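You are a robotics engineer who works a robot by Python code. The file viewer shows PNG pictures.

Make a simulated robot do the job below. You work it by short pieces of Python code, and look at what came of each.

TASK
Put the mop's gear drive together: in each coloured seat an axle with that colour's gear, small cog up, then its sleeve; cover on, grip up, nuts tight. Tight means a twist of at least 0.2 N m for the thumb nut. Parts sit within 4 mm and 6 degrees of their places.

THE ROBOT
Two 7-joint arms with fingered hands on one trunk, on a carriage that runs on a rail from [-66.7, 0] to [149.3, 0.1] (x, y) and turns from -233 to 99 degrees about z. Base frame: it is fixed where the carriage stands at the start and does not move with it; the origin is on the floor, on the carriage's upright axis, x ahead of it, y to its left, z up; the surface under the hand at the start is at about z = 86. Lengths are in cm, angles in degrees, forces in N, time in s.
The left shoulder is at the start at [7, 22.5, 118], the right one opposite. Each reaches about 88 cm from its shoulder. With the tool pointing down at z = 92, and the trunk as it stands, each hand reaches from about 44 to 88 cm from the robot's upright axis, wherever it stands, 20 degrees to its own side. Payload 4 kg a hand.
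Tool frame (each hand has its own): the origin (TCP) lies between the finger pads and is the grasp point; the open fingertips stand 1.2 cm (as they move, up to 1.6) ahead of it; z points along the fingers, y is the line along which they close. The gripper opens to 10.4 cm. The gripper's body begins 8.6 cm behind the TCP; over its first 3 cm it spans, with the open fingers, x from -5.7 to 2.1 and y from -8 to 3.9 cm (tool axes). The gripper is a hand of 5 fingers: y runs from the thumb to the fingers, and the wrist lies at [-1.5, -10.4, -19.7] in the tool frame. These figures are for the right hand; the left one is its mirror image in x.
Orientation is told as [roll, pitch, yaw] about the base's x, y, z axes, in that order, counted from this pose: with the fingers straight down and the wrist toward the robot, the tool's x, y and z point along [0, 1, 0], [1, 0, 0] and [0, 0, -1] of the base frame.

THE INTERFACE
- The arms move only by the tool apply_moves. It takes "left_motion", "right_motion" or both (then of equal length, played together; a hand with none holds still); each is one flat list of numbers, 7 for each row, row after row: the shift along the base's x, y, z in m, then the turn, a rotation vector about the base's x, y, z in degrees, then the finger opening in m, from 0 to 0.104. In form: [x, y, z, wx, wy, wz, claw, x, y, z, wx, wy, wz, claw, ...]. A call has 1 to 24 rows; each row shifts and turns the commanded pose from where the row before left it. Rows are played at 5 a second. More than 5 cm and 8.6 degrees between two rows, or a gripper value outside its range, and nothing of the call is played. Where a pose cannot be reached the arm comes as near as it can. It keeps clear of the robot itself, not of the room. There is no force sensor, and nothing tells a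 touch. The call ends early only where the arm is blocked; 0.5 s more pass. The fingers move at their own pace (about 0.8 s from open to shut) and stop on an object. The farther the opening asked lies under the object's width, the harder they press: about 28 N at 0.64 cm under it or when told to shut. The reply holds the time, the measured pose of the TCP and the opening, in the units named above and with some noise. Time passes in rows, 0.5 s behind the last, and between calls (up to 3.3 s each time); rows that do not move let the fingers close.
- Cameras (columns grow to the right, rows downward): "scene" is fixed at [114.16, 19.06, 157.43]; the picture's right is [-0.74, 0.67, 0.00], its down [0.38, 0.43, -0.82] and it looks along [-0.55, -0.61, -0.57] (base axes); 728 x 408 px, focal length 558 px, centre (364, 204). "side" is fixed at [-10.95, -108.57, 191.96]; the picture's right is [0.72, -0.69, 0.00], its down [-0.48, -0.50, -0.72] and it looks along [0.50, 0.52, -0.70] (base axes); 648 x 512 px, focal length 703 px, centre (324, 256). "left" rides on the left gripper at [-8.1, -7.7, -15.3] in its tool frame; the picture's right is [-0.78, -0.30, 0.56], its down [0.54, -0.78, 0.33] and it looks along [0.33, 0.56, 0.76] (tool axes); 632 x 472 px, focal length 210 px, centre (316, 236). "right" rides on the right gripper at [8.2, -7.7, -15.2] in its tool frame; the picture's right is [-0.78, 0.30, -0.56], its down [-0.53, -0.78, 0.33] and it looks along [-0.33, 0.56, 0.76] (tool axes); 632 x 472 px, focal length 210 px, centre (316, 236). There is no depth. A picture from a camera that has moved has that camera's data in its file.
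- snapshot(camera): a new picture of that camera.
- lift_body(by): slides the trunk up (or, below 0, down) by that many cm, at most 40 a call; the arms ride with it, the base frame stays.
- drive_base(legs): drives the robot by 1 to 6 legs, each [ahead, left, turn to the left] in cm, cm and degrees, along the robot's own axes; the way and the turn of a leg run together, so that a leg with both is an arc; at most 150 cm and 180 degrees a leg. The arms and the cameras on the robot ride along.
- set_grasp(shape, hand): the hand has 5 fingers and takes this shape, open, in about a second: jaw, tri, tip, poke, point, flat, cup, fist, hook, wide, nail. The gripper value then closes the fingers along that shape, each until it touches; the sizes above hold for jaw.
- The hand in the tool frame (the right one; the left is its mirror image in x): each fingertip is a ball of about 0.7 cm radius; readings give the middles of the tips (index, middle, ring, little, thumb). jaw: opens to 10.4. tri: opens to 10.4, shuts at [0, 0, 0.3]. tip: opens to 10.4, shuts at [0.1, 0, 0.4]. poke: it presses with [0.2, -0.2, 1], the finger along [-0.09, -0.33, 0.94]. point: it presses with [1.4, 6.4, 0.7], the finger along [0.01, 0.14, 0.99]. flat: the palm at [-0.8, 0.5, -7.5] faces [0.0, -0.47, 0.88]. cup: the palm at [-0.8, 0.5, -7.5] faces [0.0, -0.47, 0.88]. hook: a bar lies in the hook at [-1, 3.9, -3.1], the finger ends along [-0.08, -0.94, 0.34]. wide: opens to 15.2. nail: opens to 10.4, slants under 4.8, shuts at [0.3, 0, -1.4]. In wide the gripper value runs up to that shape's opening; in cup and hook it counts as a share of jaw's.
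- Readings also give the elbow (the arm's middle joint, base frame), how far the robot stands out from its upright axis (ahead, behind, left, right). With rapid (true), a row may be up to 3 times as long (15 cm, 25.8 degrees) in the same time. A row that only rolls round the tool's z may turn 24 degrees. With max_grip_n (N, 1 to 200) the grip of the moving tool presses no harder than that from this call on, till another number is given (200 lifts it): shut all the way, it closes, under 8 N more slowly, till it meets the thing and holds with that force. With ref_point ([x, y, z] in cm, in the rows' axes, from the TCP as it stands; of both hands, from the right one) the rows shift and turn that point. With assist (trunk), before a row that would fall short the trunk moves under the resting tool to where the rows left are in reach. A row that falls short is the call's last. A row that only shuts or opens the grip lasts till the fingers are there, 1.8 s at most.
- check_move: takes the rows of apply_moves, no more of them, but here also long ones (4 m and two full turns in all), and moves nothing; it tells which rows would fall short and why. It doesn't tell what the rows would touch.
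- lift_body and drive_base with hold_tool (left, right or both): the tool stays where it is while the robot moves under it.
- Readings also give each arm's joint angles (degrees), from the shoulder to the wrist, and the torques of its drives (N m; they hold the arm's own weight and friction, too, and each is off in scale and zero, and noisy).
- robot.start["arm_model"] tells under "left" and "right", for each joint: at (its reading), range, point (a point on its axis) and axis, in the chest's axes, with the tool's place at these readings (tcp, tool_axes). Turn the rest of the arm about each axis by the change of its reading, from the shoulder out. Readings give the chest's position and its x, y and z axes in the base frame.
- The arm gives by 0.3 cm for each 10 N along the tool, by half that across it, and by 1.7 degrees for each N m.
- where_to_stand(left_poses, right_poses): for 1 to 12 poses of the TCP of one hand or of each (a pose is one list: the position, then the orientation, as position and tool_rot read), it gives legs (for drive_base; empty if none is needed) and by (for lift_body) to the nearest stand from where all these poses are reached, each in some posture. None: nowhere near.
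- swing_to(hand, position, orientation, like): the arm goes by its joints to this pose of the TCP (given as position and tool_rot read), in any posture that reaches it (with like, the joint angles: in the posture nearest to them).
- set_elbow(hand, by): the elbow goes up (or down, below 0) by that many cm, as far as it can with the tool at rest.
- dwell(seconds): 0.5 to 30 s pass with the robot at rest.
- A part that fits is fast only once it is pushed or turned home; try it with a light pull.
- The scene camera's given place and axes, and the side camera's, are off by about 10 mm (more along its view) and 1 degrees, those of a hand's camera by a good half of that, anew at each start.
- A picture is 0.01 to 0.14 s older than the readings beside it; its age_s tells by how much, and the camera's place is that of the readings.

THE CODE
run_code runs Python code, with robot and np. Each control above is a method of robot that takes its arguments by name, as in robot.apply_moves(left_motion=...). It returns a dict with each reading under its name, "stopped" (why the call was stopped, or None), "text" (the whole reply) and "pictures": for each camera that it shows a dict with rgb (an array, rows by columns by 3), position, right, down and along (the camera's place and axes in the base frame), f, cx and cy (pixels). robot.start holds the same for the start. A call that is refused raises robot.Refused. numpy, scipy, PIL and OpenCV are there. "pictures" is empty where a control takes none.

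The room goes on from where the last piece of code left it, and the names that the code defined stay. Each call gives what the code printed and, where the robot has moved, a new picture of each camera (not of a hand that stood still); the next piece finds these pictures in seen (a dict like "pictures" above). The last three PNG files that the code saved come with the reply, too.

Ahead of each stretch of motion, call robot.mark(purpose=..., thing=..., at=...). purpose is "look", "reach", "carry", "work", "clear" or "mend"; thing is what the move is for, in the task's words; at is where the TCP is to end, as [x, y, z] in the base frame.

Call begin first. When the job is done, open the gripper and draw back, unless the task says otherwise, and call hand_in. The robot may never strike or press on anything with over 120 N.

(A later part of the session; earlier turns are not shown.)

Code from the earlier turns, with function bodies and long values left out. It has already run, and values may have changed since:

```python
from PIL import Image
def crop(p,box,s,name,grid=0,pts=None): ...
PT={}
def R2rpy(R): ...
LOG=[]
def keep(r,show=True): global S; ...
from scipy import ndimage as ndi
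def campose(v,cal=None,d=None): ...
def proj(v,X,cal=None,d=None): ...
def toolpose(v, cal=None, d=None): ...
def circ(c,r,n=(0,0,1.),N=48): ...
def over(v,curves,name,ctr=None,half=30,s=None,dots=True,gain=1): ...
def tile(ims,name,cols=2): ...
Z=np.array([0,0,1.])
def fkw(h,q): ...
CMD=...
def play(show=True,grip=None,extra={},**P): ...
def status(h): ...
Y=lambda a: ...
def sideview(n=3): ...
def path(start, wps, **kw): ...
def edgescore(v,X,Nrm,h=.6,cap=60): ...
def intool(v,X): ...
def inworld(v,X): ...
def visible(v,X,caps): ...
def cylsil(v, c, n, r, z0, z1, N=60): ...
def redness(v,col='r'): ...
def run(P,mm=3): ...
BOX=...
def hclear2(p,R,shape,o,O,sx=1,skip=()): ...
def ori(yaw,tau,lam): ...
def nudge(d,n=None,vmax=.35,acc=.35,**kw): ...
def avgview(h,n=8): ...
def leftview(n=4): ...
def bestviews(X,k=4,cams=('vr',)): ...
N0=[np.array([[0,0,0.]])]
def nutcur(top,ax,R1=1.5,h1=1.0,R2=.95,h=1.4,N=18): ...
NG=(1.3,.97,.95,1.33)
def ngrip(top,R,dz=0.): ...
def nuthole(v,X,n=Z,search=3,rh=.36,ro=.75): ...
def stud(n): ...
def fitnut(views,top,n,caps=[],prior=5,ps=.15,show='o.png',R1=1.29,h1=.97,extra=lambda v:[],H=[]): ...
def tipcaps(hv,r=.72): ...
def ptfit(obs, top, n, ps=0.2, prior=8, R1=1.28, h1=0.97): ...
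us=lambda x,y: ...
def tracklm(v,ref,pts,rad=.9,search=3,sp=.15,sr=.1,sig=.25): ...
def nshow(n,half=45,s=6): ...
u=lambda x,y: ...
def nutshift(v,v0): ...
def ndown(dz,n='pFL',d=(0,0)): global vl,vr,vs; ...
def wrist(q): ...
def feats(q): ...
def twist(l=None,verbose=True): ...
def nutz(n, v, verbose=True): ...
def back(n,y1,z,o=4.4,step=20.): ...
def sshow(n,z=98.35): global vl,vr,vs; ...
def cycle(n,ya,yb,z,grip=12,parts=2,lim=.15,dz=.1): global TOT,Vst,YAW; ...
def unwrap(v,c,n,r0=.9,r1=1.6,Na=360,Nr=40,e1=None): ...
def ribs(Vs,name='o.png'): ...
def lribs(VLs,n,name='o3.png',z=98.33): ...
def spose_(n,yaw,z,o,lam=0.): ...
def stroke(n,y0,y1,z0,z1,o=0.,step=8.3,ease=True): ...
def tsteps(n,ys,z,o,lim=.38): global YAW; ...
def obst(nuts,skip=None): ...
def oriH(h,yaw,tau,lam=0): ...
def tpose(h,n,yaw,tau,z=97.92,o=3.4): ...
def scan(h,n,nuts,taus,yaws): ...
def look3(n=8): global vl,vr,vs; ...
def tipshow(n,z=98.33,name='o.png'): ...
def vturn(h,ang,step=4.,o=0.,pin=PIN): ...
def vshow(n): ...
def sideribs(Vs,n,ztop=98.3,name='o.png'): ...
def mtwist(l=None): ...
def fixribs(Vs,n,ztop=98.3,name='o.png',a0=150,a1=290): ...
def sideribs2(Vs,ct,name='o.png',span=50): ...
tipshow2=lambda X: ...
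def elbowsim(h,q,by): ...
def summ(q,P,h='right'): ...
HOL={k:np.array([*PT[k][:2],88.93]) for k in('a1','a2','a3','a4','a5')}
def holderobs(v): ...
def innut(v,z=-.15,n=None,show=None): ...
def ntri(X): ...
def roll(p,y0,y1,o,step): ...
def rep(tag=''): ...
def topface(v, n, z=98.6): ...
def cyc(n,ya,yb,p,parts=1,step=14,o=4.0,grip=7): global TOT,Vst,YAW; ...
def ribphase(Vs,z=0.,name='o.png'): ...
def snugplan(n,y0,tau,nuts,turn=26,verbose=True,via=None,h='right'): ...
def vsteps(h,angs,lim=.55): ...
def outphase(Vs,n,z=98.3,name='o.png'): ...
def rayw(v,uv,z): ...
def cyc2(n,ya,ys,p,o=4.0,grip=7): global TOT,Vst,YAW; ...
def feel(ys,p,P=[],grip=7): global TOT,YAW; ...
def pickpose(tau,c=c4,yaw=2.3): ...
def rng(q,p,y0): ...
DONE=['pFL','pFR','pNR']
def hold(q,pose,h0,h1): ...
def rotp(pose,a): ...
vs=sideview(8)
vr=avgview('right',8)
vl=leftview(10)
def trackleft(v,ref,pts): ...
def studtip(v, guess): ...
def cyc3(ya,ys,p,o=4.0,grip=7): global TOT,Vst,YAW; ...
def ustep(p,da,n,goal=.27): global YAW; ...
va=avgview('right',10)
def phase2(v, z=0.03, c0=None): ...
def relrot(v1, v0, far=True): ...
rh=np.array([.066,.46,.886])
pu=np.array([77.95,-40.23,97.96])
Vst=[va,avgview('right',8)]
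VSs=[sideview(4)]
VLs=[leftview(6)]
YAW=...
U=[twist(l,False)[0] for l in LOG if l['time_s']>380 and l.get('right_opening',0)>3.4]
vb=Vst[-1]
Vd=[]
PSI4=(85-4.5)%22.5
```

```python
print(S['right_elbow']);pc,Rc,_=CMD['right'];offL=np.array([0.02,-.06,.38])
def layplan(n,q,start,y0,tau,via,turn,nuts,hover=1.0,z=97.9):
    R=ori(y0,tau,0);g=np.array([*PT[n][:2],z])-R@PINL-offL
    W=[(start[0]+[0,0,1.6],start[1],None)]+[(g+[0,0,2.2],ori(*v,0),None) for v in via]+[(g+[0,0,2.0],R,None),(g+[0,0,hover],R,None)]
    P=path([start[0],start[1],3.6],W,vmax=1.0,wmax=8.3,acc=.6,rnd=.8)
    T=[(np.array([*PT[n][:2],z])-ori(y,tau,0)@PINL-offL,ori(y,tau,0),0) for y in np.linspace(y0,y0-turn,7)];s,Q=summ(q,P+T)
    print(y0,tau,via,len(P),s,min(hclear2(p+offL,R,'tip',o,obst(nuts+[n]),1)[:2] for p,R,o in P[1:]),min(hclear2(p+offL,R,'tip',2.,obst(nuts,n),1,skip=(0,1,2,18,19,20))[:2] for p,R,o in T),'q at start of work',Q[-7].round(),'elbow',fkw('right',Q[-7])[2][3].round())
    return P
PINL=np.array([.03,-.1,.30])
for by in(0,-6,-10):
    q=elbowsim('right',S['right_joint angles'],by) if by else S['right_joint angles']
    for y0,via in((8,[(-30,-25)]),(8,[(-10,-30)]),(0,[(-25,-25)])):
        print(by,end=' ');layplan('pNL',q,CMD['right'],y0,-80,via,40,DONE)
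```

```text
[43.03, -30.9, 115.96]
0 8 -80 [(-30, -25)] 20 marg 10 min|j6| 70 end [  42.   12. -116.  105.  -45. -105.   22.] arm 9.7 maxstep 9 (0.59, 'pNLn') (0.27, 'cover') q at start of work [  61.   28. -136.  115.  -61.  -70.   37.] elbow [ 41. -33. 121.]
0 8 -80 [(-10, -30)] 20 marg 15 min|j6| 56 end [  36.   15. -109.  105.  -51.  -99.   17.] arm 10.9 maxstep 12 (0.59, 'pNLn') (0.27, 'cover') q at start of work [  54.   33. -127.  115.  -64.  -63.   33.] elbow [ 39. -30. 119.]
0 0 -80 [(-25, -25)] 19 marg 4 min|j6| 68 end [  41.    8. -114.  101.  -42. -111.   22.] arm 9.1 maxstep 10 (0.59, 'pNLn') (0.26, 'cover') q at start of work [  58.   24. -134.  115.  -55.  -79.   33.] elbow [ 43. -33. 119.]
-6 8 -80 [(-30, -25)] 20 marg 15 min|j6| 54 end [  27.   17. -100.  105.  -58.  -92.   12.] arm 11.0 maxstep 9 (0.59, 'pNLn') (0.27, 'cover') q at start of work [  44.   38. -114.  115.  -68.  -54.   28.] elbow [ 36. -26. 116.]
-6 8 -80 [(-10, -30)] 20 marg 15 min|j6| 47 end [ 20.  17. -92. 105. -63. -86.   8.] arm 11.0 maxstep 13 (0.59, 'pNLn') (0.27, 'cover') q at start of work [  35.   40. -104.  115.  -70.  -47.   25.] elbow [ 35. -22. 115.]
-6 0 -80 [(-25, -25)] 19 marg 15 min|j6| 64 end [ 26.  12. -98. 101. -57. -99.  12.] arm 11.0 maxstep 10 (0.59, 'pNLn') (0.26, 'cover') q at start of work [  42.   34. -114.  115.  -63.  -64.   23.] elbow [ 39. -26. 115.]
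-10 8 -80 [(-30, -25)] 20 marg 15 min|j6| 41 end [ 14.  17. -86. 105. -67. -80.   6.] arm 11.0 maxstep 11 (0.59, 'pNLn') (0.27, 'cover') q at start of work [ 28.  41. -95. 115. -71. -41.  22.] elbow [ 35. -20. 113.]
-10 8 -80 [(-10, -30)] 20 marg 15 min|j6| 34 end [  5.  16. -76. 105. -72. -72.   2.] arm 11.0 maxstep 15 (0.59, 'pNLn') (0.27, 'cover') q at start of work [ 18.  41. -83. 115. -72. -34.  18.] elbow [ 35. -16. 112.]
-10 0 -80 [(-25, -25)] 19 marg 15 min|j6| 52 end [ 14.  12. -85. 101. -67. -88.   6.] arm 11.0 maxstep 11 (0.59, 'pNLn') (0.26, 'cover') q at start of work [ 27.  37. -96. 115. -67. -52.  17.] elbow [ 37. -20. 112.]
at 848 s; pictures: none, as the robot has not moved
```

```python
robot.mark(purpose="reach",thing="thumb nut",at=[78.1,-39.85,98.0])
play(right=[(pc,Rc,3.6)],show=False,grip=28);rep('open');vo=avgview('right',10);ribphase([vo],name='p.png')
dp,dr,n_,res=relrot(Vd[-1],vo);print('loaded against open',dp.round(3),dr.round(3),dr@rh)
P=layplan('pNL',S['right_joint angles'],CMD['right'],8,-80,[(-10,-30)],40,DONE);run(P)
look3(10);print(inworld(vr,PINL));c=np.array([*PT['pNL'][:2],98.33])
T=inworld(vr,np.array(S['right_fingertips'])[[0,4]]);print(T)
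tile([over(v,[circ(c_,.68,c_-campose(v)[1],20) for c_ in T]+nutcur(c,Z,*NG)[:1],None,half=h_,s=s_,gain=1.2) for v,h_,s_ in ((vl,24,12),(vs,24,12),(vr,48,6))],'o.png',cols=3)
```

```text
open t 849.7 pos [78.05, -40.37, 98.49] q [49, 25, -88, 122, 13, -94, 87] [[-0.03, 2.5, 0.36], [-0.02, -2.67, 0.35]] 3.8 twist -0.01 Nm, side force (tool) [ 0.1  0.  -0. ] d [-0.01  0.02 -0.01]
4.1(0.108) 4.2(0.037) centre 0.12 -0.12 phase 4.1
loaded against open [-0.25  0.07  0.09] [-0.04 -0.23  0.17] 0.03465604672778978
8 -80 [(-10, -30)] 20 marg 15 min|j6| 56 end [  35.   15. -109.  105.  -51.  -99.   17.] arm 10.9 maxstep 12 (0.59, 'pNLn') (0.27, 'cover') q at start of work [  54.   33. -127.  115.  -64.  -63.   33.] elbow [ 39. -30. 119.]
20 [  55.   34. -127.  117.  -63.  -63.   32.] marg 14.8 j2 35 clear 11.0 every row is in reach
t 854.2 right pos [ 78.17 -39.88  99.06] err [ 0.06 -0.09  0.46] rot [-79.3, -0.1, 7.8] rerr [ 0.71 -0.   -0.2 ] open 3.69 
  tips [[0.16, 2.42, 0.41], [-0.88, -0.43, -4.72], [-2.58, -0.68, -5.56], [-3.66, -0.79, -6.23], [0.03, -2.55, 0.35]] 
  q [55.0, 34.7, -125.3, 118.3, -62.0, -61.8, 30.9] tau [11.15, 1.02, 3.49, 4.51, -0.43, -0.37, 0.13]
tool [ 78.17 -39.74  98.9 ] [-79.52  -0.21   7.81]
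[ 78.11 -40.05  98.82]
[[ 80.62 -39.79  98.68]
 [ 75.69 -40.43  98.8 ]]
at 854 s; pictures: scene, right, side, p.png, o.png
```

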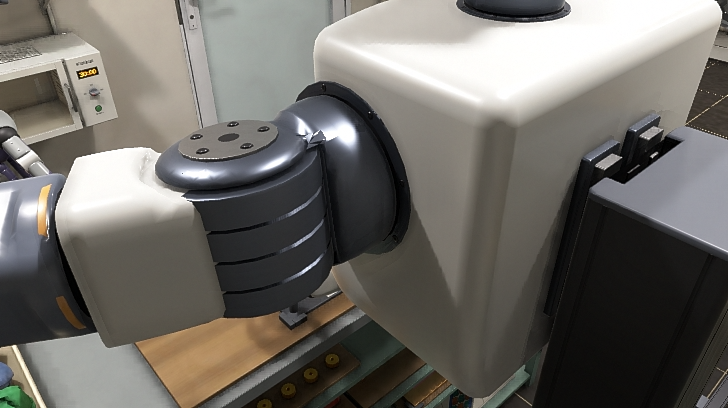

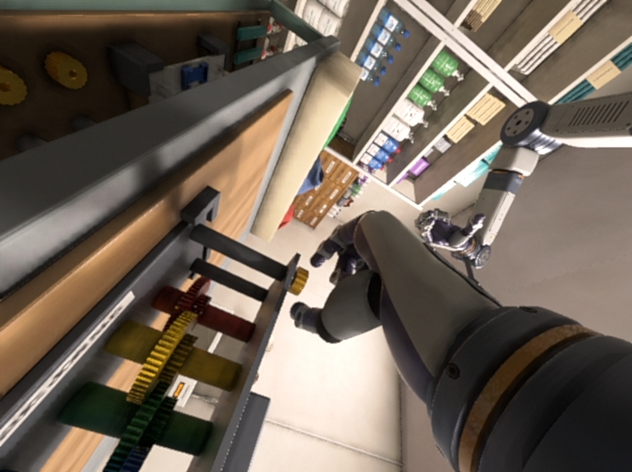

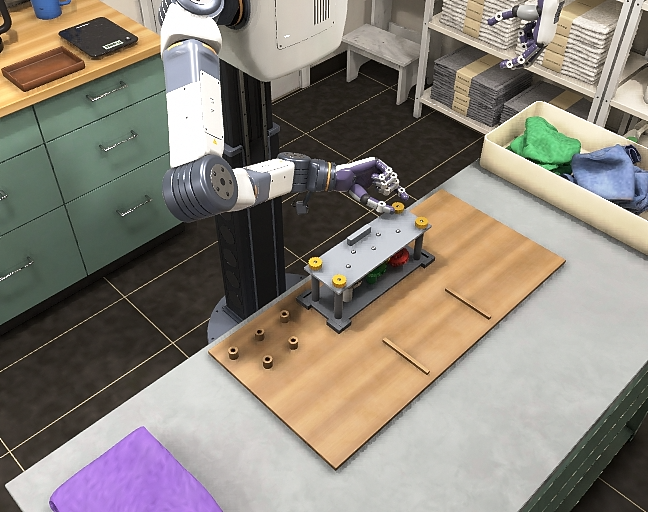

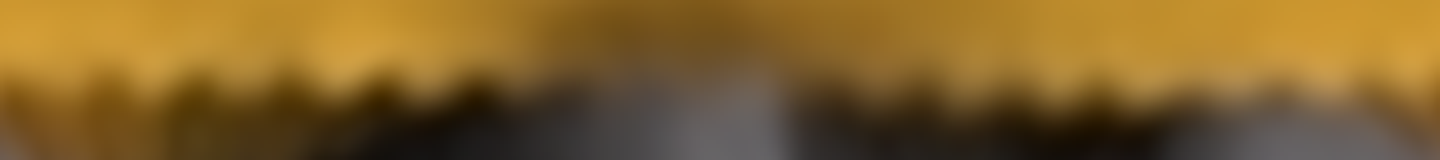

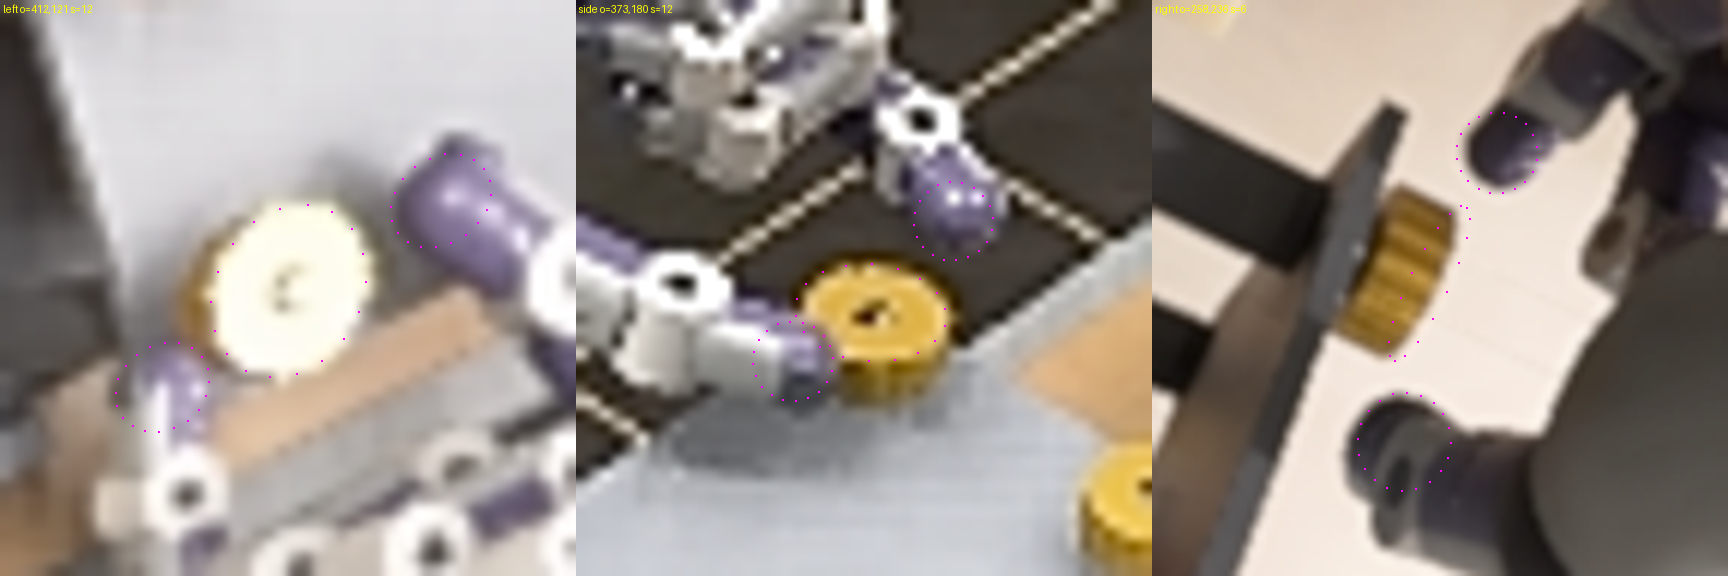

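```python
nudge([0,-.02,-1.15],vmax=.5,acc=.4,show=False)
def nutinhand(v,n,show=None):
    # the nut's silhouette from the side: gives its place across the line of sight
    c=np.array([*PT[n][:2],98.33]);t=campose(v)[1];d=c-t;d/=np.linalg.norm(d);e1=np.cross(d,Z);e1/=np.linalg.norm(e1);e2=np.cross(e1,d);best=None;caps=tipcaps(v);w=redness(v,'y');x0=np.zeros(2)
    for st_,rg in((.06,.48),(.015,.06)):
        for a in np.arange(-rg,rg+.001,st_)+x0[0]:
            for b in np.arange(-rg,rg+.001,st_)+x0[1]:
                cc=c+a*e1+b*e2;X,U,near=cylsil(v,cc,Z,1.26,0,-.97,N=32);k=X[:,2]>cc[2]-.5
                zz=np.linspace(-.8,-.15,6);XS=np.concatenate([cc+s*e1*1.26+zz[:,None]*Z for s in(1,-1)]);US=np.concatenate([np.tile(s*e1,(6,1)) for s in(1,-1)])
                m=visible(v,XS,caps) if st_==.06 and best is None else m
                s=edgescore(v,X[k],U[k],h=.8,cap=150).mean()+(edgescore(v,XS[m],US[m],h=.8,cap=150).mean() if m.any() else 0)
                if best is None or s>best[0]: best=(s,cc,a,b)
        x0=np.array(best[2:])
    return best[1]
def laycheck(n):
    global cN
    look3(10);cN=nutinhand(vr,n);sh=np.array([*PT[n][:2],98.33])-cN;T=inworld(vr,np.array(S['right_fingertips'])[[0,4]])+sh
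    print('pin by readings',inworld(vr,PINL),'by the hand camera',inworld(vr,PINL)+sh,'stud',PT[n][:2],'tips',T.round(2).tolist())
    c=np.array([*PT[n][:2],98.33])
    tile([over(v,[circ(c_,.68,c_-campose(v)[1],20) for c_ in T]+nutcur(c,Z,*NG)[:1],None,half=22,s=13,gain=1.2) for v in (vl,vs)]+[over(vr,nutcur(cN,Z,1.26,.97,.85,1.33)[:2],None,half=22,s=13,gain=1.2)],'o.png',cols=3)
laycheck('pNL')
```

```text
tool [ 78.15 -39.8   97.89] [-79.47  -0.22   7.75]
pin by readings [ 78.09 -40.1   97.81] by the hand camera [ 78.23 -40.02  97.82] stud [ 78.07 -40.15] tips [[80.74, -39.76, 97.68], [75.81, -40.39, 97.8]]
at 855 s; pictures: scene, right, side, o.png
```

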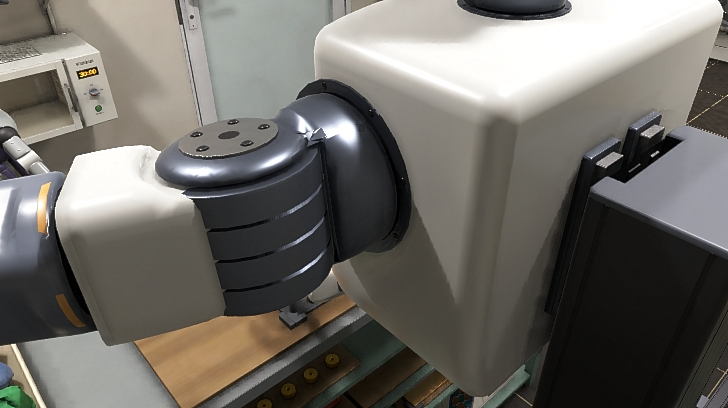

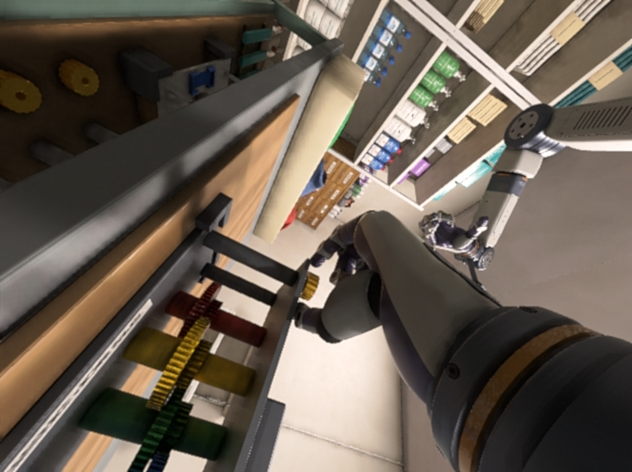

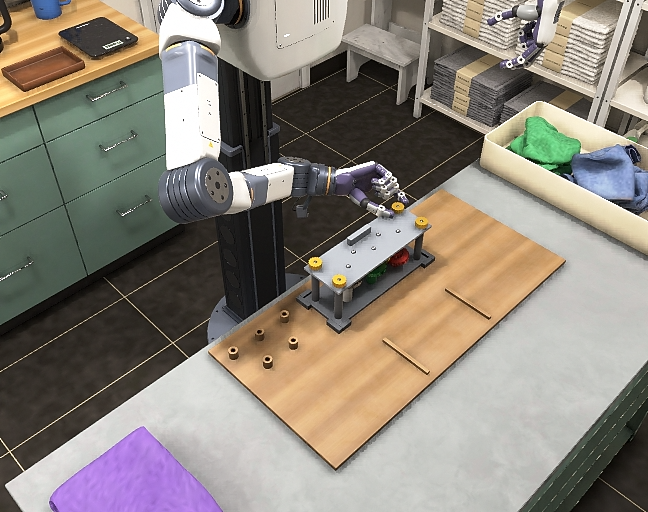

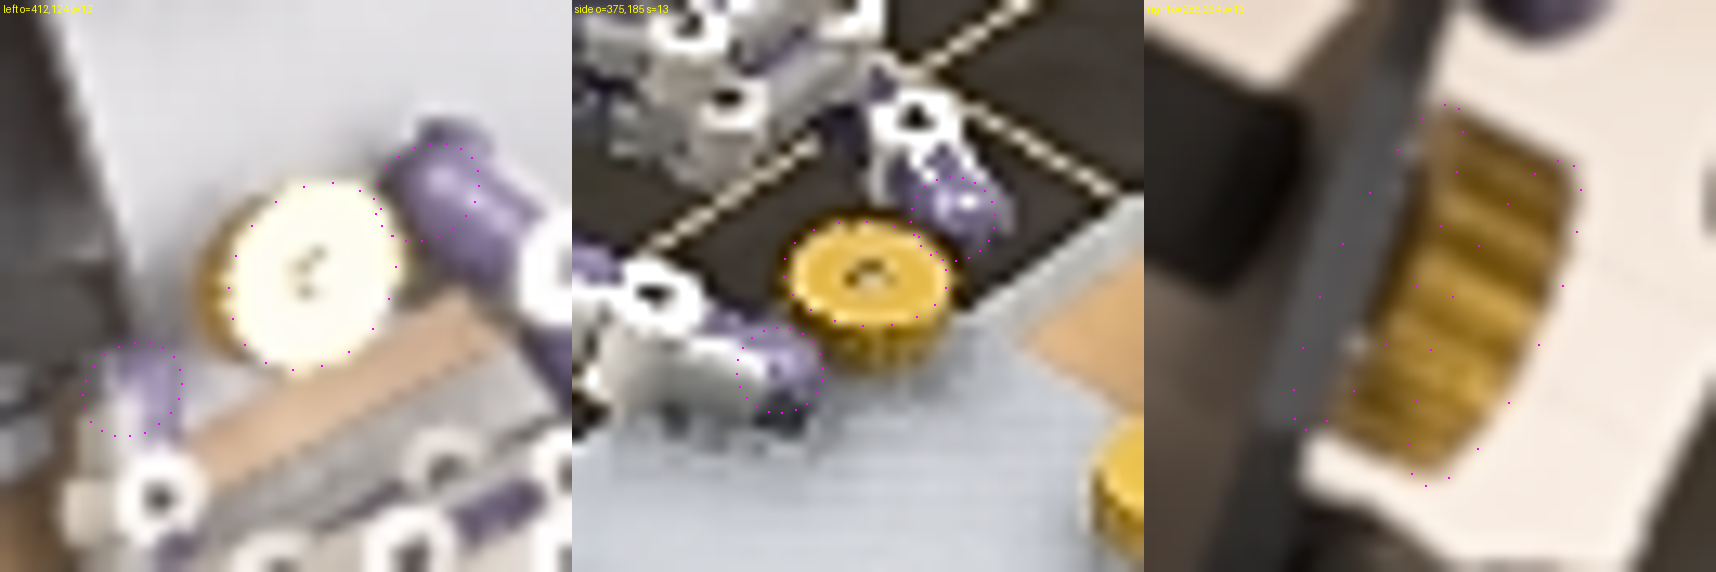

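```python
def stripes(v,n,c=None):
    c=nutinhand(v,n) if c is None else c;t=campose(v)[1];a0=np.degrees(np.arctan2(*(t-c)[[1,0]]));da=np.arange(-56,56.1,1.);a=np.radians(a0+da);zz=np.linspace(-.15,-.7,10)
    W=c+1.24*(np.cos(a)[None,:,None]*[1,0,0]+np.sin(a)[None,:,None]*[0,1,0])+zz[:,None,None]*Z;U=proj(v,W)
    I=np.stack([ndi.map_coordinates(v['rgb'][...,k].astype(float),[U[...,1]-.5,U[...,0]-.5],order=3) for k in range(3)],-1);g=I[...,:2].mean((0,2));g=g/ndi.gaussian_filter1d(g,11,mode='nearest')-1
    w=np.cos(np.radians(da)*90/57);f=(g*w*np.exp(-16j*a)).sum()/w.sum();return np.degrees(np.angle(f))/16%22.5,abs(f),I,c
def lrec(n,tag):
    v=avgview('right',8);v['tp'],v['tR']=toolpose(v);ph,am,I,c=stripes(v,n);m,f=twist(None,False);T=np.array(S['right_fingertips'])[[0,4]]
    REC.append(dict(v=v,ph=ph,I=I,f=f,vl=leftview(6),vs=sideview(4),yaw=R2rpy(CMD['right'][1])[2]))
    print(tag,'yaw %.0f'%REC[-1]['yaw'],'rib %.1f (%.2f)'%(ph,am),'nut in hand',intool(v,c-[0,0,.48]).round(2),'err',(np.array(S['right_position'])-CMD['right'][0]).round(2),T.tolist(),S['right_opening'],'side',f.round(1),'M %.2f'%mtwist());return f
def lsteps(n,angs,lim=2.2):
    for a in angs:
        play(right=vturn('right',a,step=3.,pin=PINL),show=False);f=lrec(n,'turn')
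        if abs(f[0]-REC0[0])>lim or S['right_opening']<1.3: print('slip sign');return False
    return True
def lshow(k=6):
    R_=REC[-k:];X=np.array([*PT[CUR][:2],98.1])
    tile([crop(r['v']['rgb'],(288,262,332,306),6,None) for r in R_]+[over(r['vl'],N0,None,ctr=X,half=15,s=9) for r in R_]+[over(r['vs'],N0,None,ctr=X,half=13,s=10) for r in R_],'o.png',cols=len(R_))
REC=[];CUR='pNL';lrec('pNL','open')
robot.mark(purpose="work",thing="thumb nut",at=[78.2,-39.85,97.95])
pc,Rc,_=CMD['right'];pn=pc+[-.05,-.03,0]
play(right=[(pn,Rc,3.6),(pn,Rc,0.),(pn,Rc,0.),(pn,Rc,0.)],grip=200,show=False);REC0=lrec('pNL','shut')
lsteps('pNL',(6,6,6,6));lshow()
```

```text
open yaw 8 rib 20.0 (0.08) nut in hand [-0.02 -0.28  0.41] err [-0.02  0.03  0.43] [[0.16, 2.42, 0.41], [0.03, -2.55, 0.35]] 3.69 side [ 0.2  0.  -0. ] M -0.01
shut yaw 8 rib 17.1 (0.07) nut in hand [-0.05 -0.51  0.91] err [0.37 0.56 0.62] [[0.31, 0.01, -0.12], [-0.39, 0.75, -0.44]] 0.89 side [-0.2 -3.7  1.9] M 0.94
turn yaw 2 rib 0.3 (0.02) nut in hand [ 0.31 -0.19  0.45] err [0.06 0.88 0.77] [[0.2, 0.08, 0.34], [-0.45, -0.06, 0.2]] 0.0 side [ 3.8 -4.8  2.2] M 1.10
slip sign
at 859 s; pictures: scene, right, side, o.png
```

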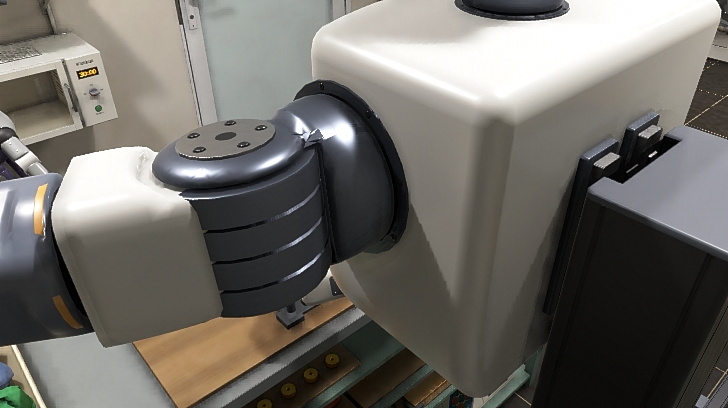

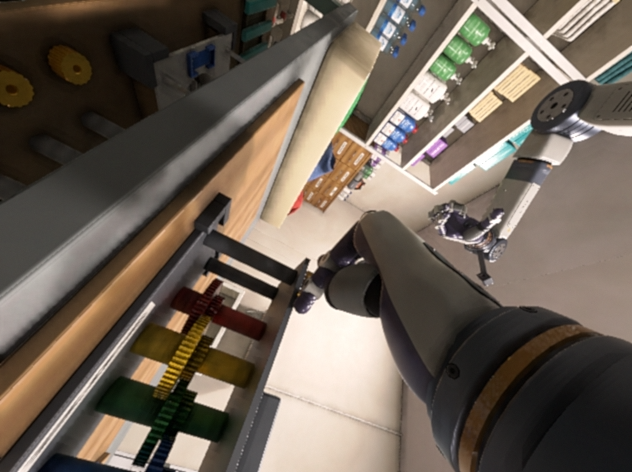

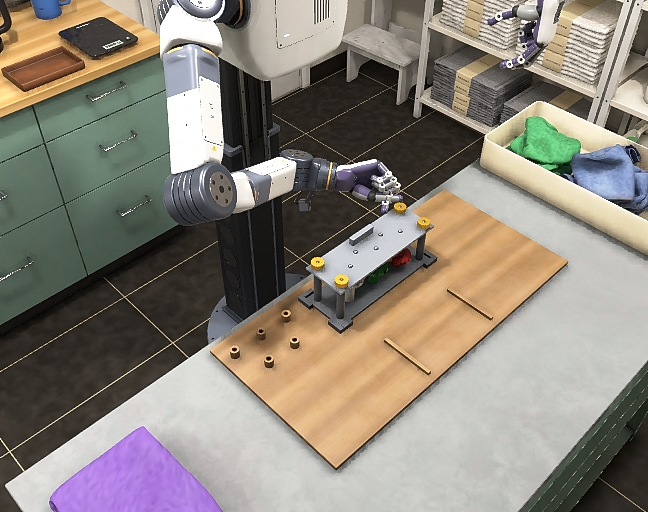

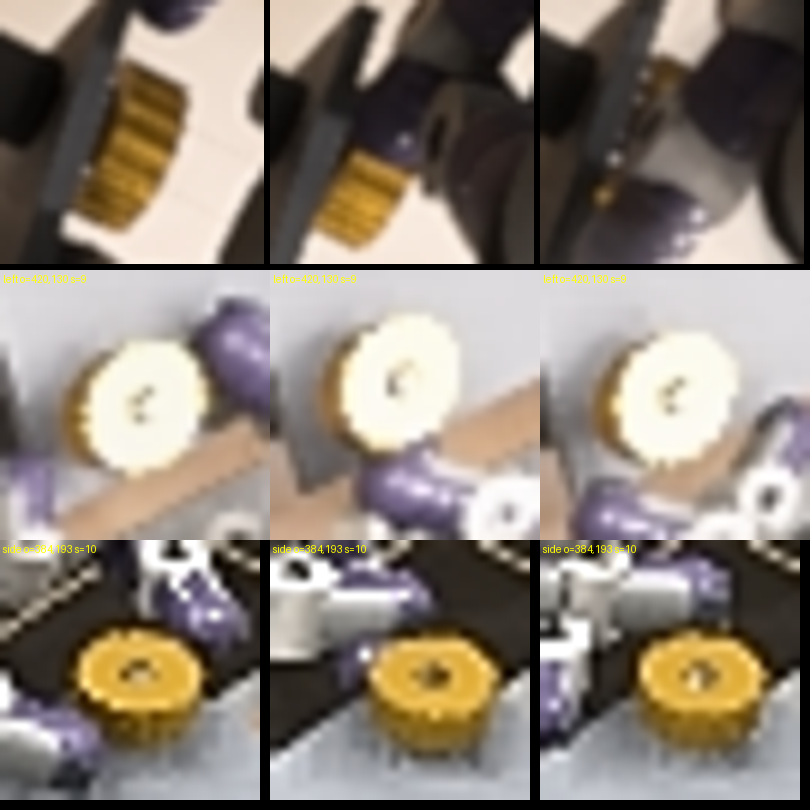

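```python
status('right');r=REC[-1];X=np.array([78.07,-38.5,98.3])
tile([crop(r['v']['rgb'],(250,210,390,350),5,None),over(r['vl'],N0,None,ctr=X,half=44,s=8),over(r['vs'],N0,None,ctr=X,half=35,s=10)],'o.png',cols=3)
r=REC[-2]
tile([crop(r['v']['rgb'],(250,210,390,350),5,None),over(r['vl'],N0,None,ctr=X,half=44,s=8),over(r['vs'],N0,None,ctr=X,half=35,s=10)],'p.png',cols=3)
for l in LOG[-4:]: print(l['time_s'],l['right_position'],l['right_fingertips'],l['right_joint torques'],l['robot x, y, heading'])
```

```text
t 858.5 right pos [ 78.15 -38.97  98.22] err [0.06 0.88 0.77] rot [-79.6, -0.6, 2.3] rerr [ 0.42 -0.58  0.3 ] open 0.0 
  tips [[0.2, 0.08, 0.34], [-0.99, -0.36, -4.84], [-2.55, -0.68, -5.69], [-3.6, -0.78, -6.37], [-0.45, -0.06, 0.2]] 
  q [47.8, 33.1, -120.4, 116.5, -61.4, -65.9, 26.9] tau [12.36, 5.3, 5.05, -0.25, 0.66, -1.04, 0.26]
854.2 [78.17, -39.88, 99.06] [[0.16, 2.42, 0.41], [-0.88, -0.43, -4.72], [-2.58, -0.68, -5.56], [-3.66, -0.79, -6.23], [0.03, -2.55, 0.35]] [11.15, 1.02, 3.49, 4.51, -0.43, -0.37, 0.13] [78.24, 0.06, -89.9]
855.4 [78.09, -39.78, 97.88] [[0.16, 2.42, 0.41], [-0.88, -0.43, -4.72], [-2.58, -0.68, -5.56], [-3.66, -0.79, -6.23], [0.03, -2.55, 0.35]] [11.38, 1.36, 3.58, 4.64, -0.46, -0.39, 0.13] [78.23, 0.06, -89.9]
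857.4 [78.43, -39.28, 98.07] [[0.31, 0.01, -0.12], [-0.92, -0.46, -4.93], [-2.54, -0.82, -5.64], [-3.68, -0.69, -6.39], [-0.39, 0.75, -0.44]] [12.91, 4.64, 5.01, 1.93, -0.12, -1.27, 0.15] [78.26, 0.06, -89.9]
858.5 [78.15, -38.97, 98.22] [[0.2, 0.08, 0.34], [-0.99, -0.36, -4.84], [-2.55, -0.68, -5.69], [-3.6, -0.78, -6.37], [-0.45, -0.06, 0.2]] [12.36, 5.3, 5.05, -0.25, 0.66, -1.04, 0.26] [78.22, 0.06, -89.9]
at 859 s; pictures: none, as the robot has not moved
```

View o.png

```text
The path o.png is not an absolute path, it should start with `/`. Maybe you meant /o.png?
```

```python
import os;print(os.getcwd())
ims=[]
for r in REC[-2:]: ims+=[crop(r['v']['rgb'],(250,210,390,350),4,None),over(r['vl'],N0,None,ctr=X,half=40,s=7),over(r['vs'],N0,None,ctr=X,half=35,s=8)]
tile(ims,'m.png',cols=3)
```

```text
/workdir/runs/start0
at 859 s; pictures: m.png
```

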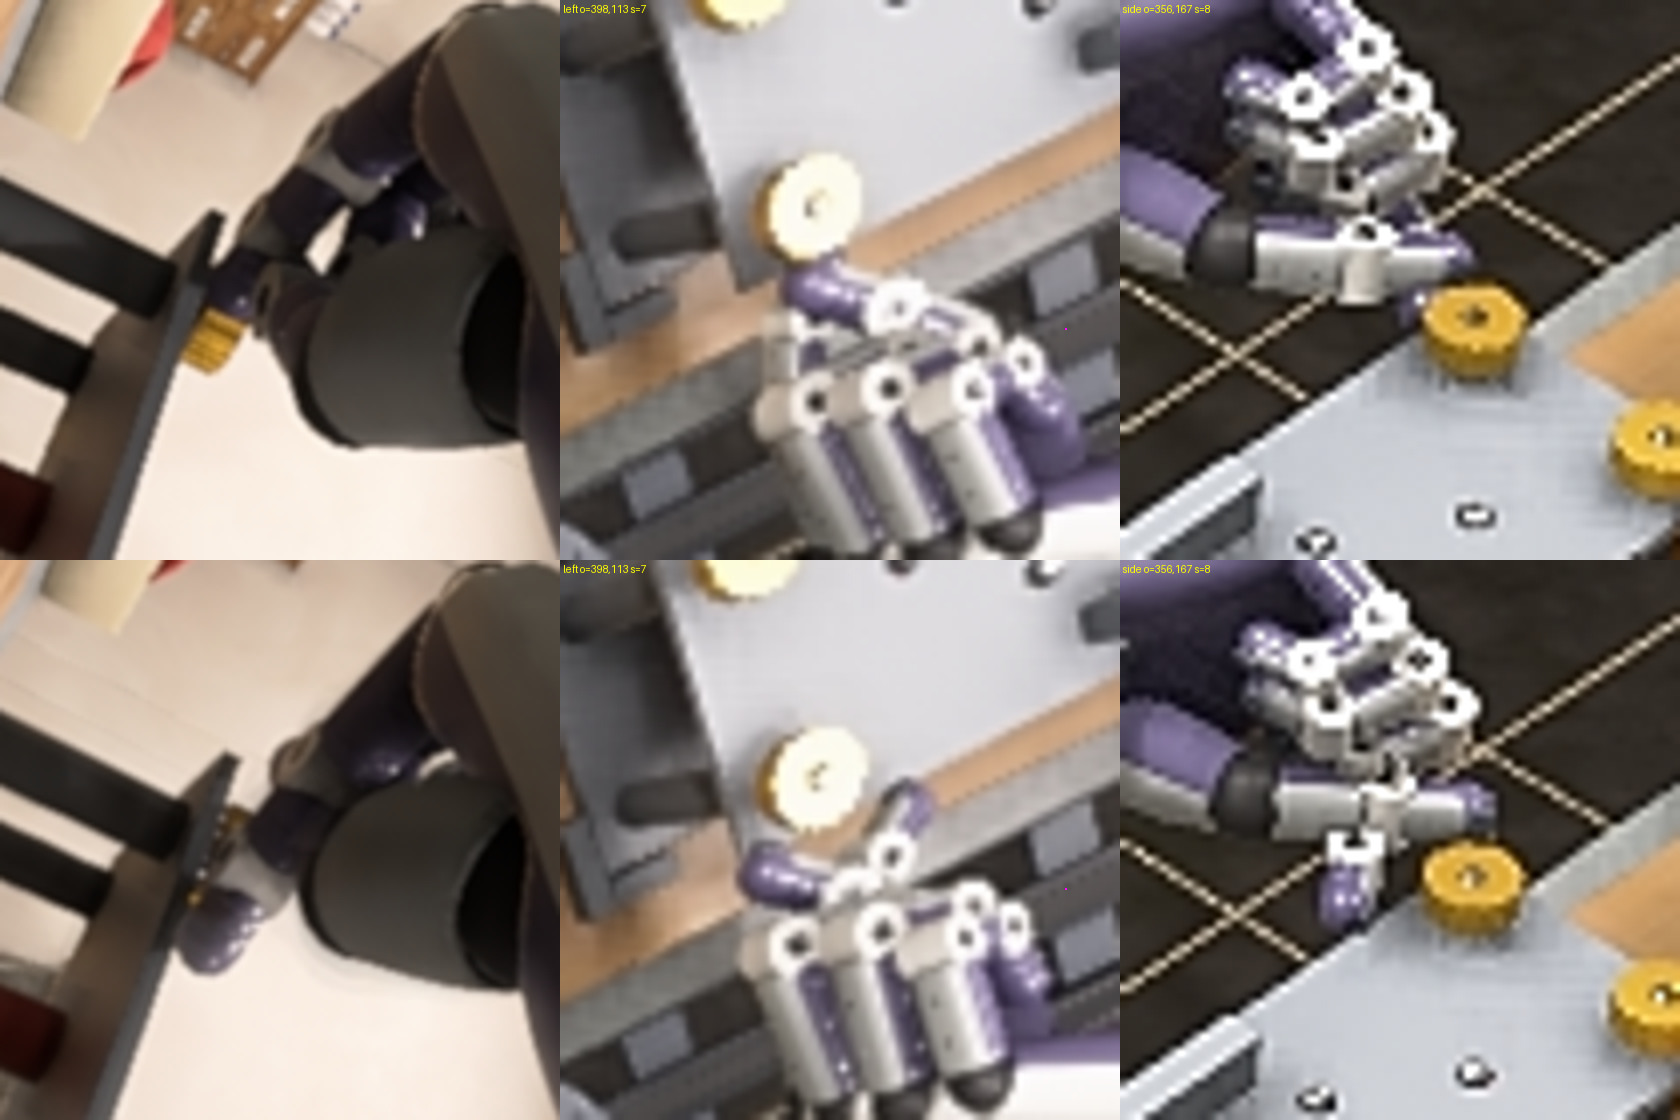

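```python
robot.mark(purpose="mend",thing="thumb nut",at=[78.1,-38.3,99.7])
pc,Rc,_=CMD['right']
P=path(CMD['right'],[(pc+[0,1.5,.7],Rc,None),(pc+[0,1.6,1.9],Rc,None)],vmax=1.0,acc=.8,rnd=.5);P+=[(P[-1][0],Rc,3.7)]
play(right=P,grip=14)
look3(10)
for n in('pFL','pNL','pFR','pNR'): print(n,PT[n][:2],end=' ');ntri(np.array([PT[n][0],PT[n][1]-.3,98.35]))
```

```text
t 860.8 right pos [ 78.21 -38.22  99.68] err [0.12 0.03 0.33] rot [-79.5, -0.2, 2.0] rerr [ 0.51 -0.18  0.  ] open 3.64 
  tips [[0.04, 2.45, 0.45], [-0.92, -0.49, -4.73], [-2.46, -0.69, -5.61], [-3.59, -0.77, -6.25], [-0.02, -2.64, 0.24]] 
  q [47.5, 33.9, -120.0, 120.4, -60.2, -67.3, 23.2] tau [10.43, 1.39, 3.09, 5.51, -0.53, -0.28, 0.16]
tool [ 78.16 -38.27  99.6 ] [-79.64  -0.21   1.8 ]
pFL [ 78.1  -46.57] hole [424.58 110.65] [424.01 221.21] -> [ 78.37 -46.97  98.28] res [-0.02 -0.02] [-0.02 -0.01]
pNL [ 78.07 -40.15] hole [433.73 144.03] [400.04 206.16] -> [ 78.41 -40.57  98.33] res [0.15 0.14] [0.16 0.11]
pFR [ 54.45 -46.55] hole [549.26  45.13] [341.57 279.47] -> [ 54.71 -46.81  98.32] res [-0.14 -0.11] [-0.14 -0.1 ]
pNR [ 54.45 -40.16] hole [552.2   83.77] [317.67 261.92] -> [ 54.77 -40.4   98.32] res [-0.1  -0.07] [-0.09 -0.07]
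at 861 s; pictures: scene, right, side
```

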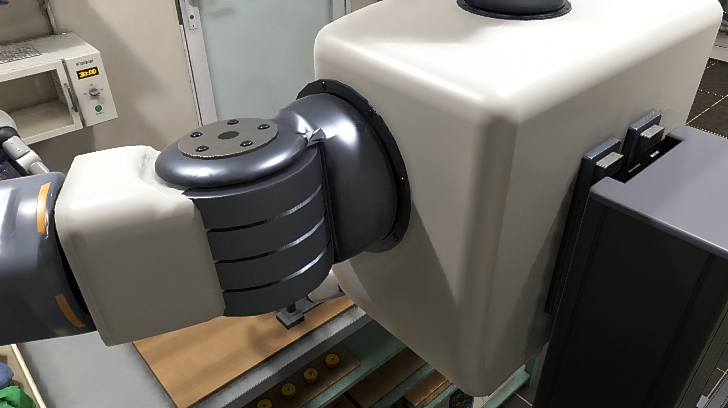

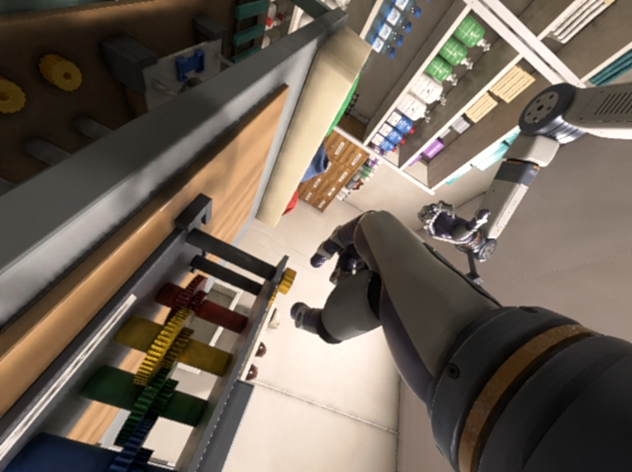

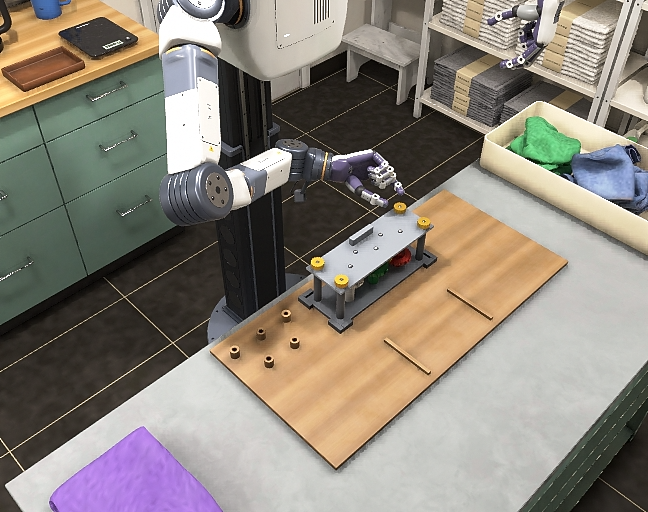

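```python
old={n:np.array(PT[n][:2]) for n in('pFL','pNL','pFR','pNR')};new={'pFL':(78.41,-47.0),'pNL':(78.41,-40.59),'pFR':(54.73,-46.83),'pNR':(54.76,-40.42)}
A=np.array([old[n] for n in old]);B=np.array([new[n] for n in old]);ca,cb=A.mean(0),B.mean(0);H=(A-ca).T@(B-cb);th=np.arctan2(H[0,1]-H[1,0],H[0,0]+H[1,1]);print('shift',cb-ca,'turn',np.degrees(th))
R2=np.array([[np.cos(th),-np.sin(th)],[np.sin(th),np.cos(th)]]);mv=lambda X:np.r_[R2@(np.array(X[:2],float)-ca)+cb,X[2]]
for k in list(PT): PT[k]=mv(PT[k])
for k in HOL: HOL[k]=mv(HOL[k])
for k in BOX:
    if k!='table': x0,x1,y0,y1,z_=BOX[k];BOX[k]=(x0+.3,x1+.3,y0-.45,y1-.25,z_)
print({n:PT[n].round(2) for n in old})
ph,am,I,c=stripes(vr,'pNL');print(ph,am,c,'before',REC[0]['ph'])
im=Image.fromarray(np.clip(np.concatenate([REC[0]['I'],I])*1.5,0,255).astype(np.uint8));im.resize((im.width*8,im.height*12),Image.BICUBIC).save('p.png')
tile([over(vr,nutcur(c,Z,1.26,.97,.85,1.33)[:2],None,half=22,s=13,gain=1.2)],'o.png',cols=1)
```

```text
shift [ 0.31 -0.35] turn -0.39574001837105127
{'pFL': array([ 78.39, -47.  ,  98.5 ]), 'pNL': array([ 78.4 , -40.59,  98.5 ]), 'pFR': array([ 54.74, -46.82,  98.5 ]), 'pNR': array([ 54.78, -40.43,  98.5 ])}
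15.420668963902942 0.058365778743466386 [ 78.24 -40.66  98.27] before 20.011551735763845
at 861 s; pictures: p.png, o.png
```

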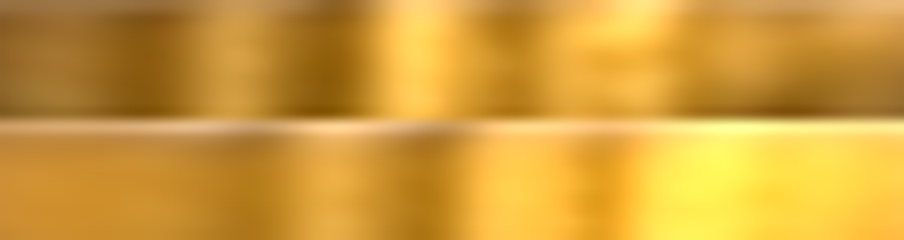

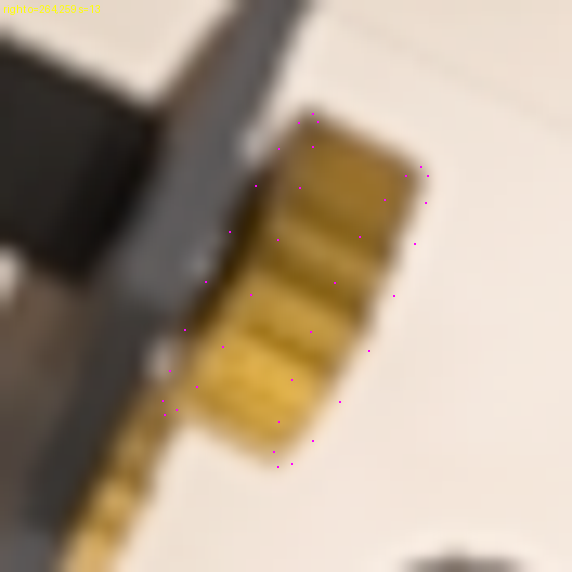

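```python
offL=np.array([.07,0,.47]);y0=8;R=ori(y0,-80,0);zh=R[:,2]*[1,1,0];zh/=np.linalg.norm(zh)
g=np.array([*PT['pNL'][:2],97.95])+zh*.12-R@PINL-offL
robot.mark(purpose="reach",thing="thumb nut",at=(g+offL).round(1).tolist())
P=path(CMD['right'],[(g+[0,0,1.0],R,None),(g,R,None)],vmax=.9,acc=.6,rnd=.6);run(P)
laycheck('pNL');REC=[];lrec('pNL','open')
```

```text
5 [  51.   35. -122.  114.  -65.  -59.   31.] marg 24.9 j2 35 clear 11.1 every row is in reach
t 862.1 right pos [ 78.57 -40.57  97.9 ] err [ 0.16 -0.17  0.34] rot [-79.6, -0.4, 8.0] rerr [ 0.45 -0.34  0.  ] open 3.69 
  tips [[0.04, 2.45, 0.45], [-0.92, -0.49, -4.73], [-2.46, -0.69, -5.61], [-3.59, -0.88, -6.02], [-0.02, -2.64, 0.24]] 
  q [51.5, 35.0, -121.6, 115.3, -64.0, -58.4, 31.3] tau [11.13, 1.31, 3.89, 4.79, -0.38, -0.47, 0.14]
tool [ 78.44 -40.51  97.83] [-79.73  -0.2    8.11]
pin by readings [ 78.38 -40.81  97.74] by the hand camera [ 78.58 -40.68  97.79] stud [ 78.4  -40.59] tips [[81.13, -40.47, 97.76], [76.06, -40.99, 97.84]]
open yaw 8 rib 14.3 (0.08) nut in hand [-0.01 -0.27  0.17] err [ 0.16 -0.17  0.34] [[0.04, 2.45, 0.45], [-0.02, -2.64, 0.24]] 3.69 side [ 0.3 -0.4  0.2] M 0.09
at 862 s; pictures: scene, right, side, o.png
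```

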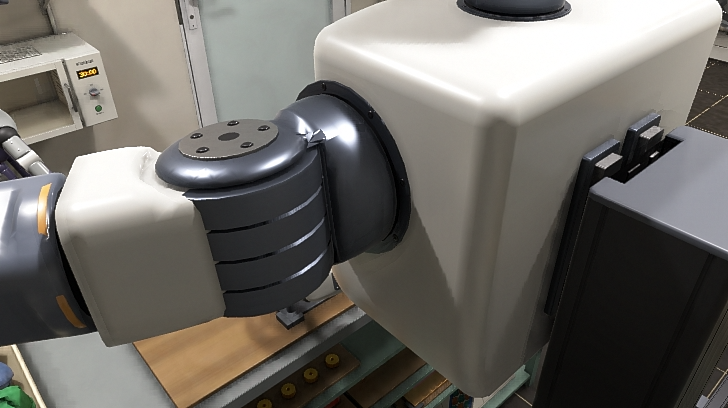

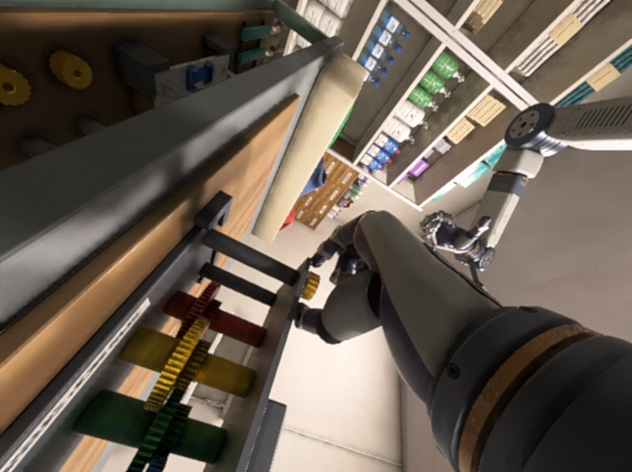

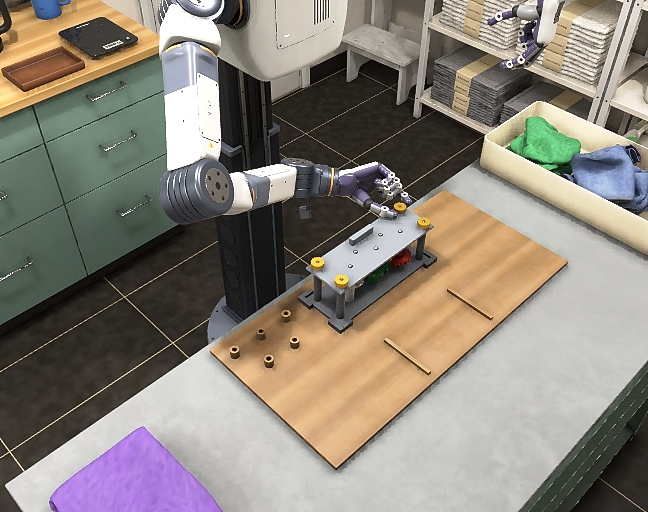

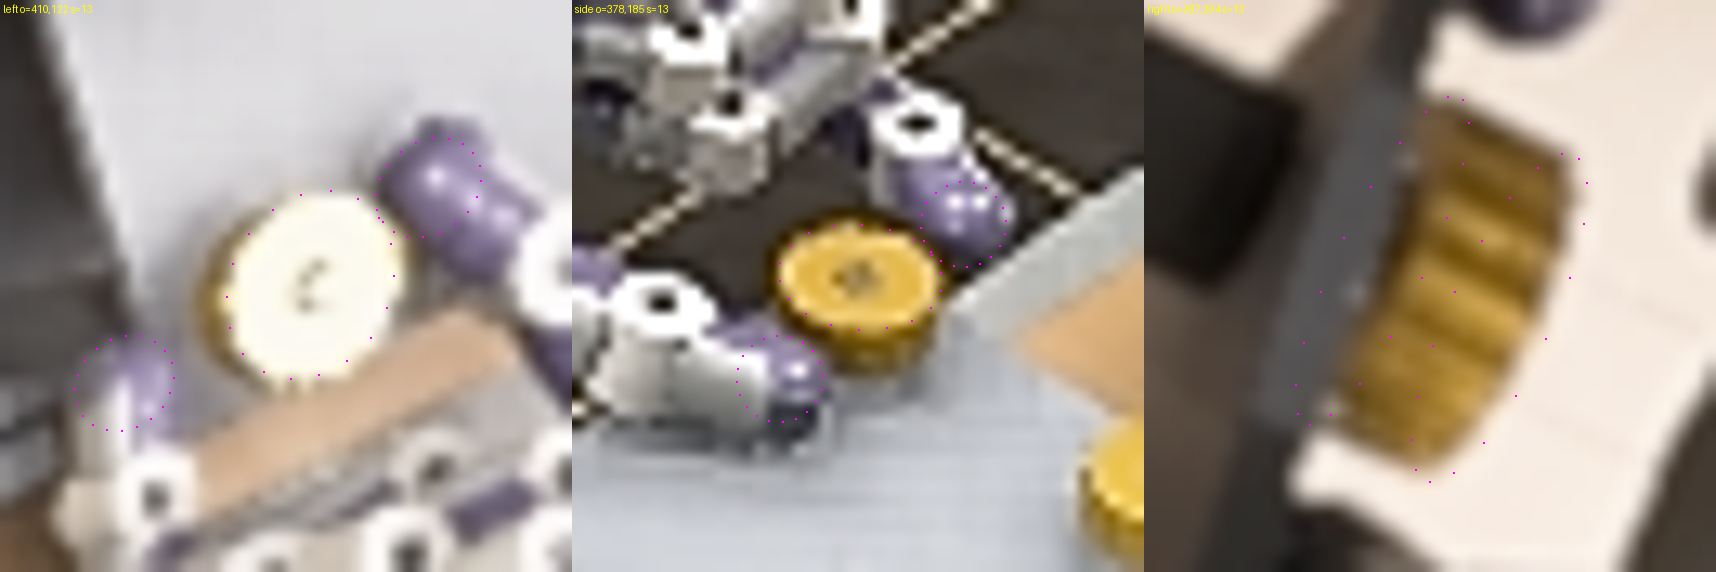

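```python
robot.mark(purpose="work",thing="thumb nut",at=[78.4,-40.45,98.0])
pc,Rc,_=CMD['right'];pn=pc+[-.12,.02,.1]
play(right=[(pn,Rc,3.7),(pn,Rc,0.),(pn,Rc,0.)],grip=20,show=False);REC0=lrec('pNL','shut');T=np.array(S['right_fingertips'])[[0,4]]
if T[0,1]-T[1,1]>3.1 and abs(REC0[0])<2: lsteps('pNL',(6,6,6,6))
lshow()
```

```text
shut yaw 8 rib 2.0 (0.00) nut in hand [-0.36  0.08 -0.32] err [-0.05 -0.21  0.38] [[0.02, 1.58, 0.36], [-0.03, -1.71, 0.19]] 2.06 side [-0.7  0.2 -0.1] M -0.03
turn yaw 2 rib 2.1 (0.02) nut in hand [-0.28  0.15 -0.27] err [-0.06 -0.24  0.33] [[-0.05, 1.61, 0.3], [0.0, -1.65, 0.35]] 1.93 side [ 0.5  0.4 -0.3] M -0.13
turn yaw -4 rib 11.8 (0.01) nut in hand [-0.3   0.09 -0.29] err [ 0.1  -0.11  0.25] [[0.1, 1.64, 0.25], [0.0, -1.65, 0.35]] 1.93 side [ 0.1  0.7 -0.4] M -0.19
turn yaw -10 rib 16.1 (0.01) nut in hand [-0.39  0.14 -0.29] err [ 0.07 -0.1   0.29] [[0.18, 1.68, 0.4], [0.14, -1.65, 0.28]] 1.85 side [ 0.3  1.  -0.5] M -0.26
turn yaw -16 rib 0.8 (0.01) nut in hand [-0.11  0.09 -0.4 ] err [ 0.01 -0.3   0.52] [[0.3, 1.59, 0.43], [0.08, -1.59, 0.16]] 1.96 side [ 1.9  1.5 -0.9] M -0.45
slip sign
at 877 s; pictures: scene, right, side, o.png
```

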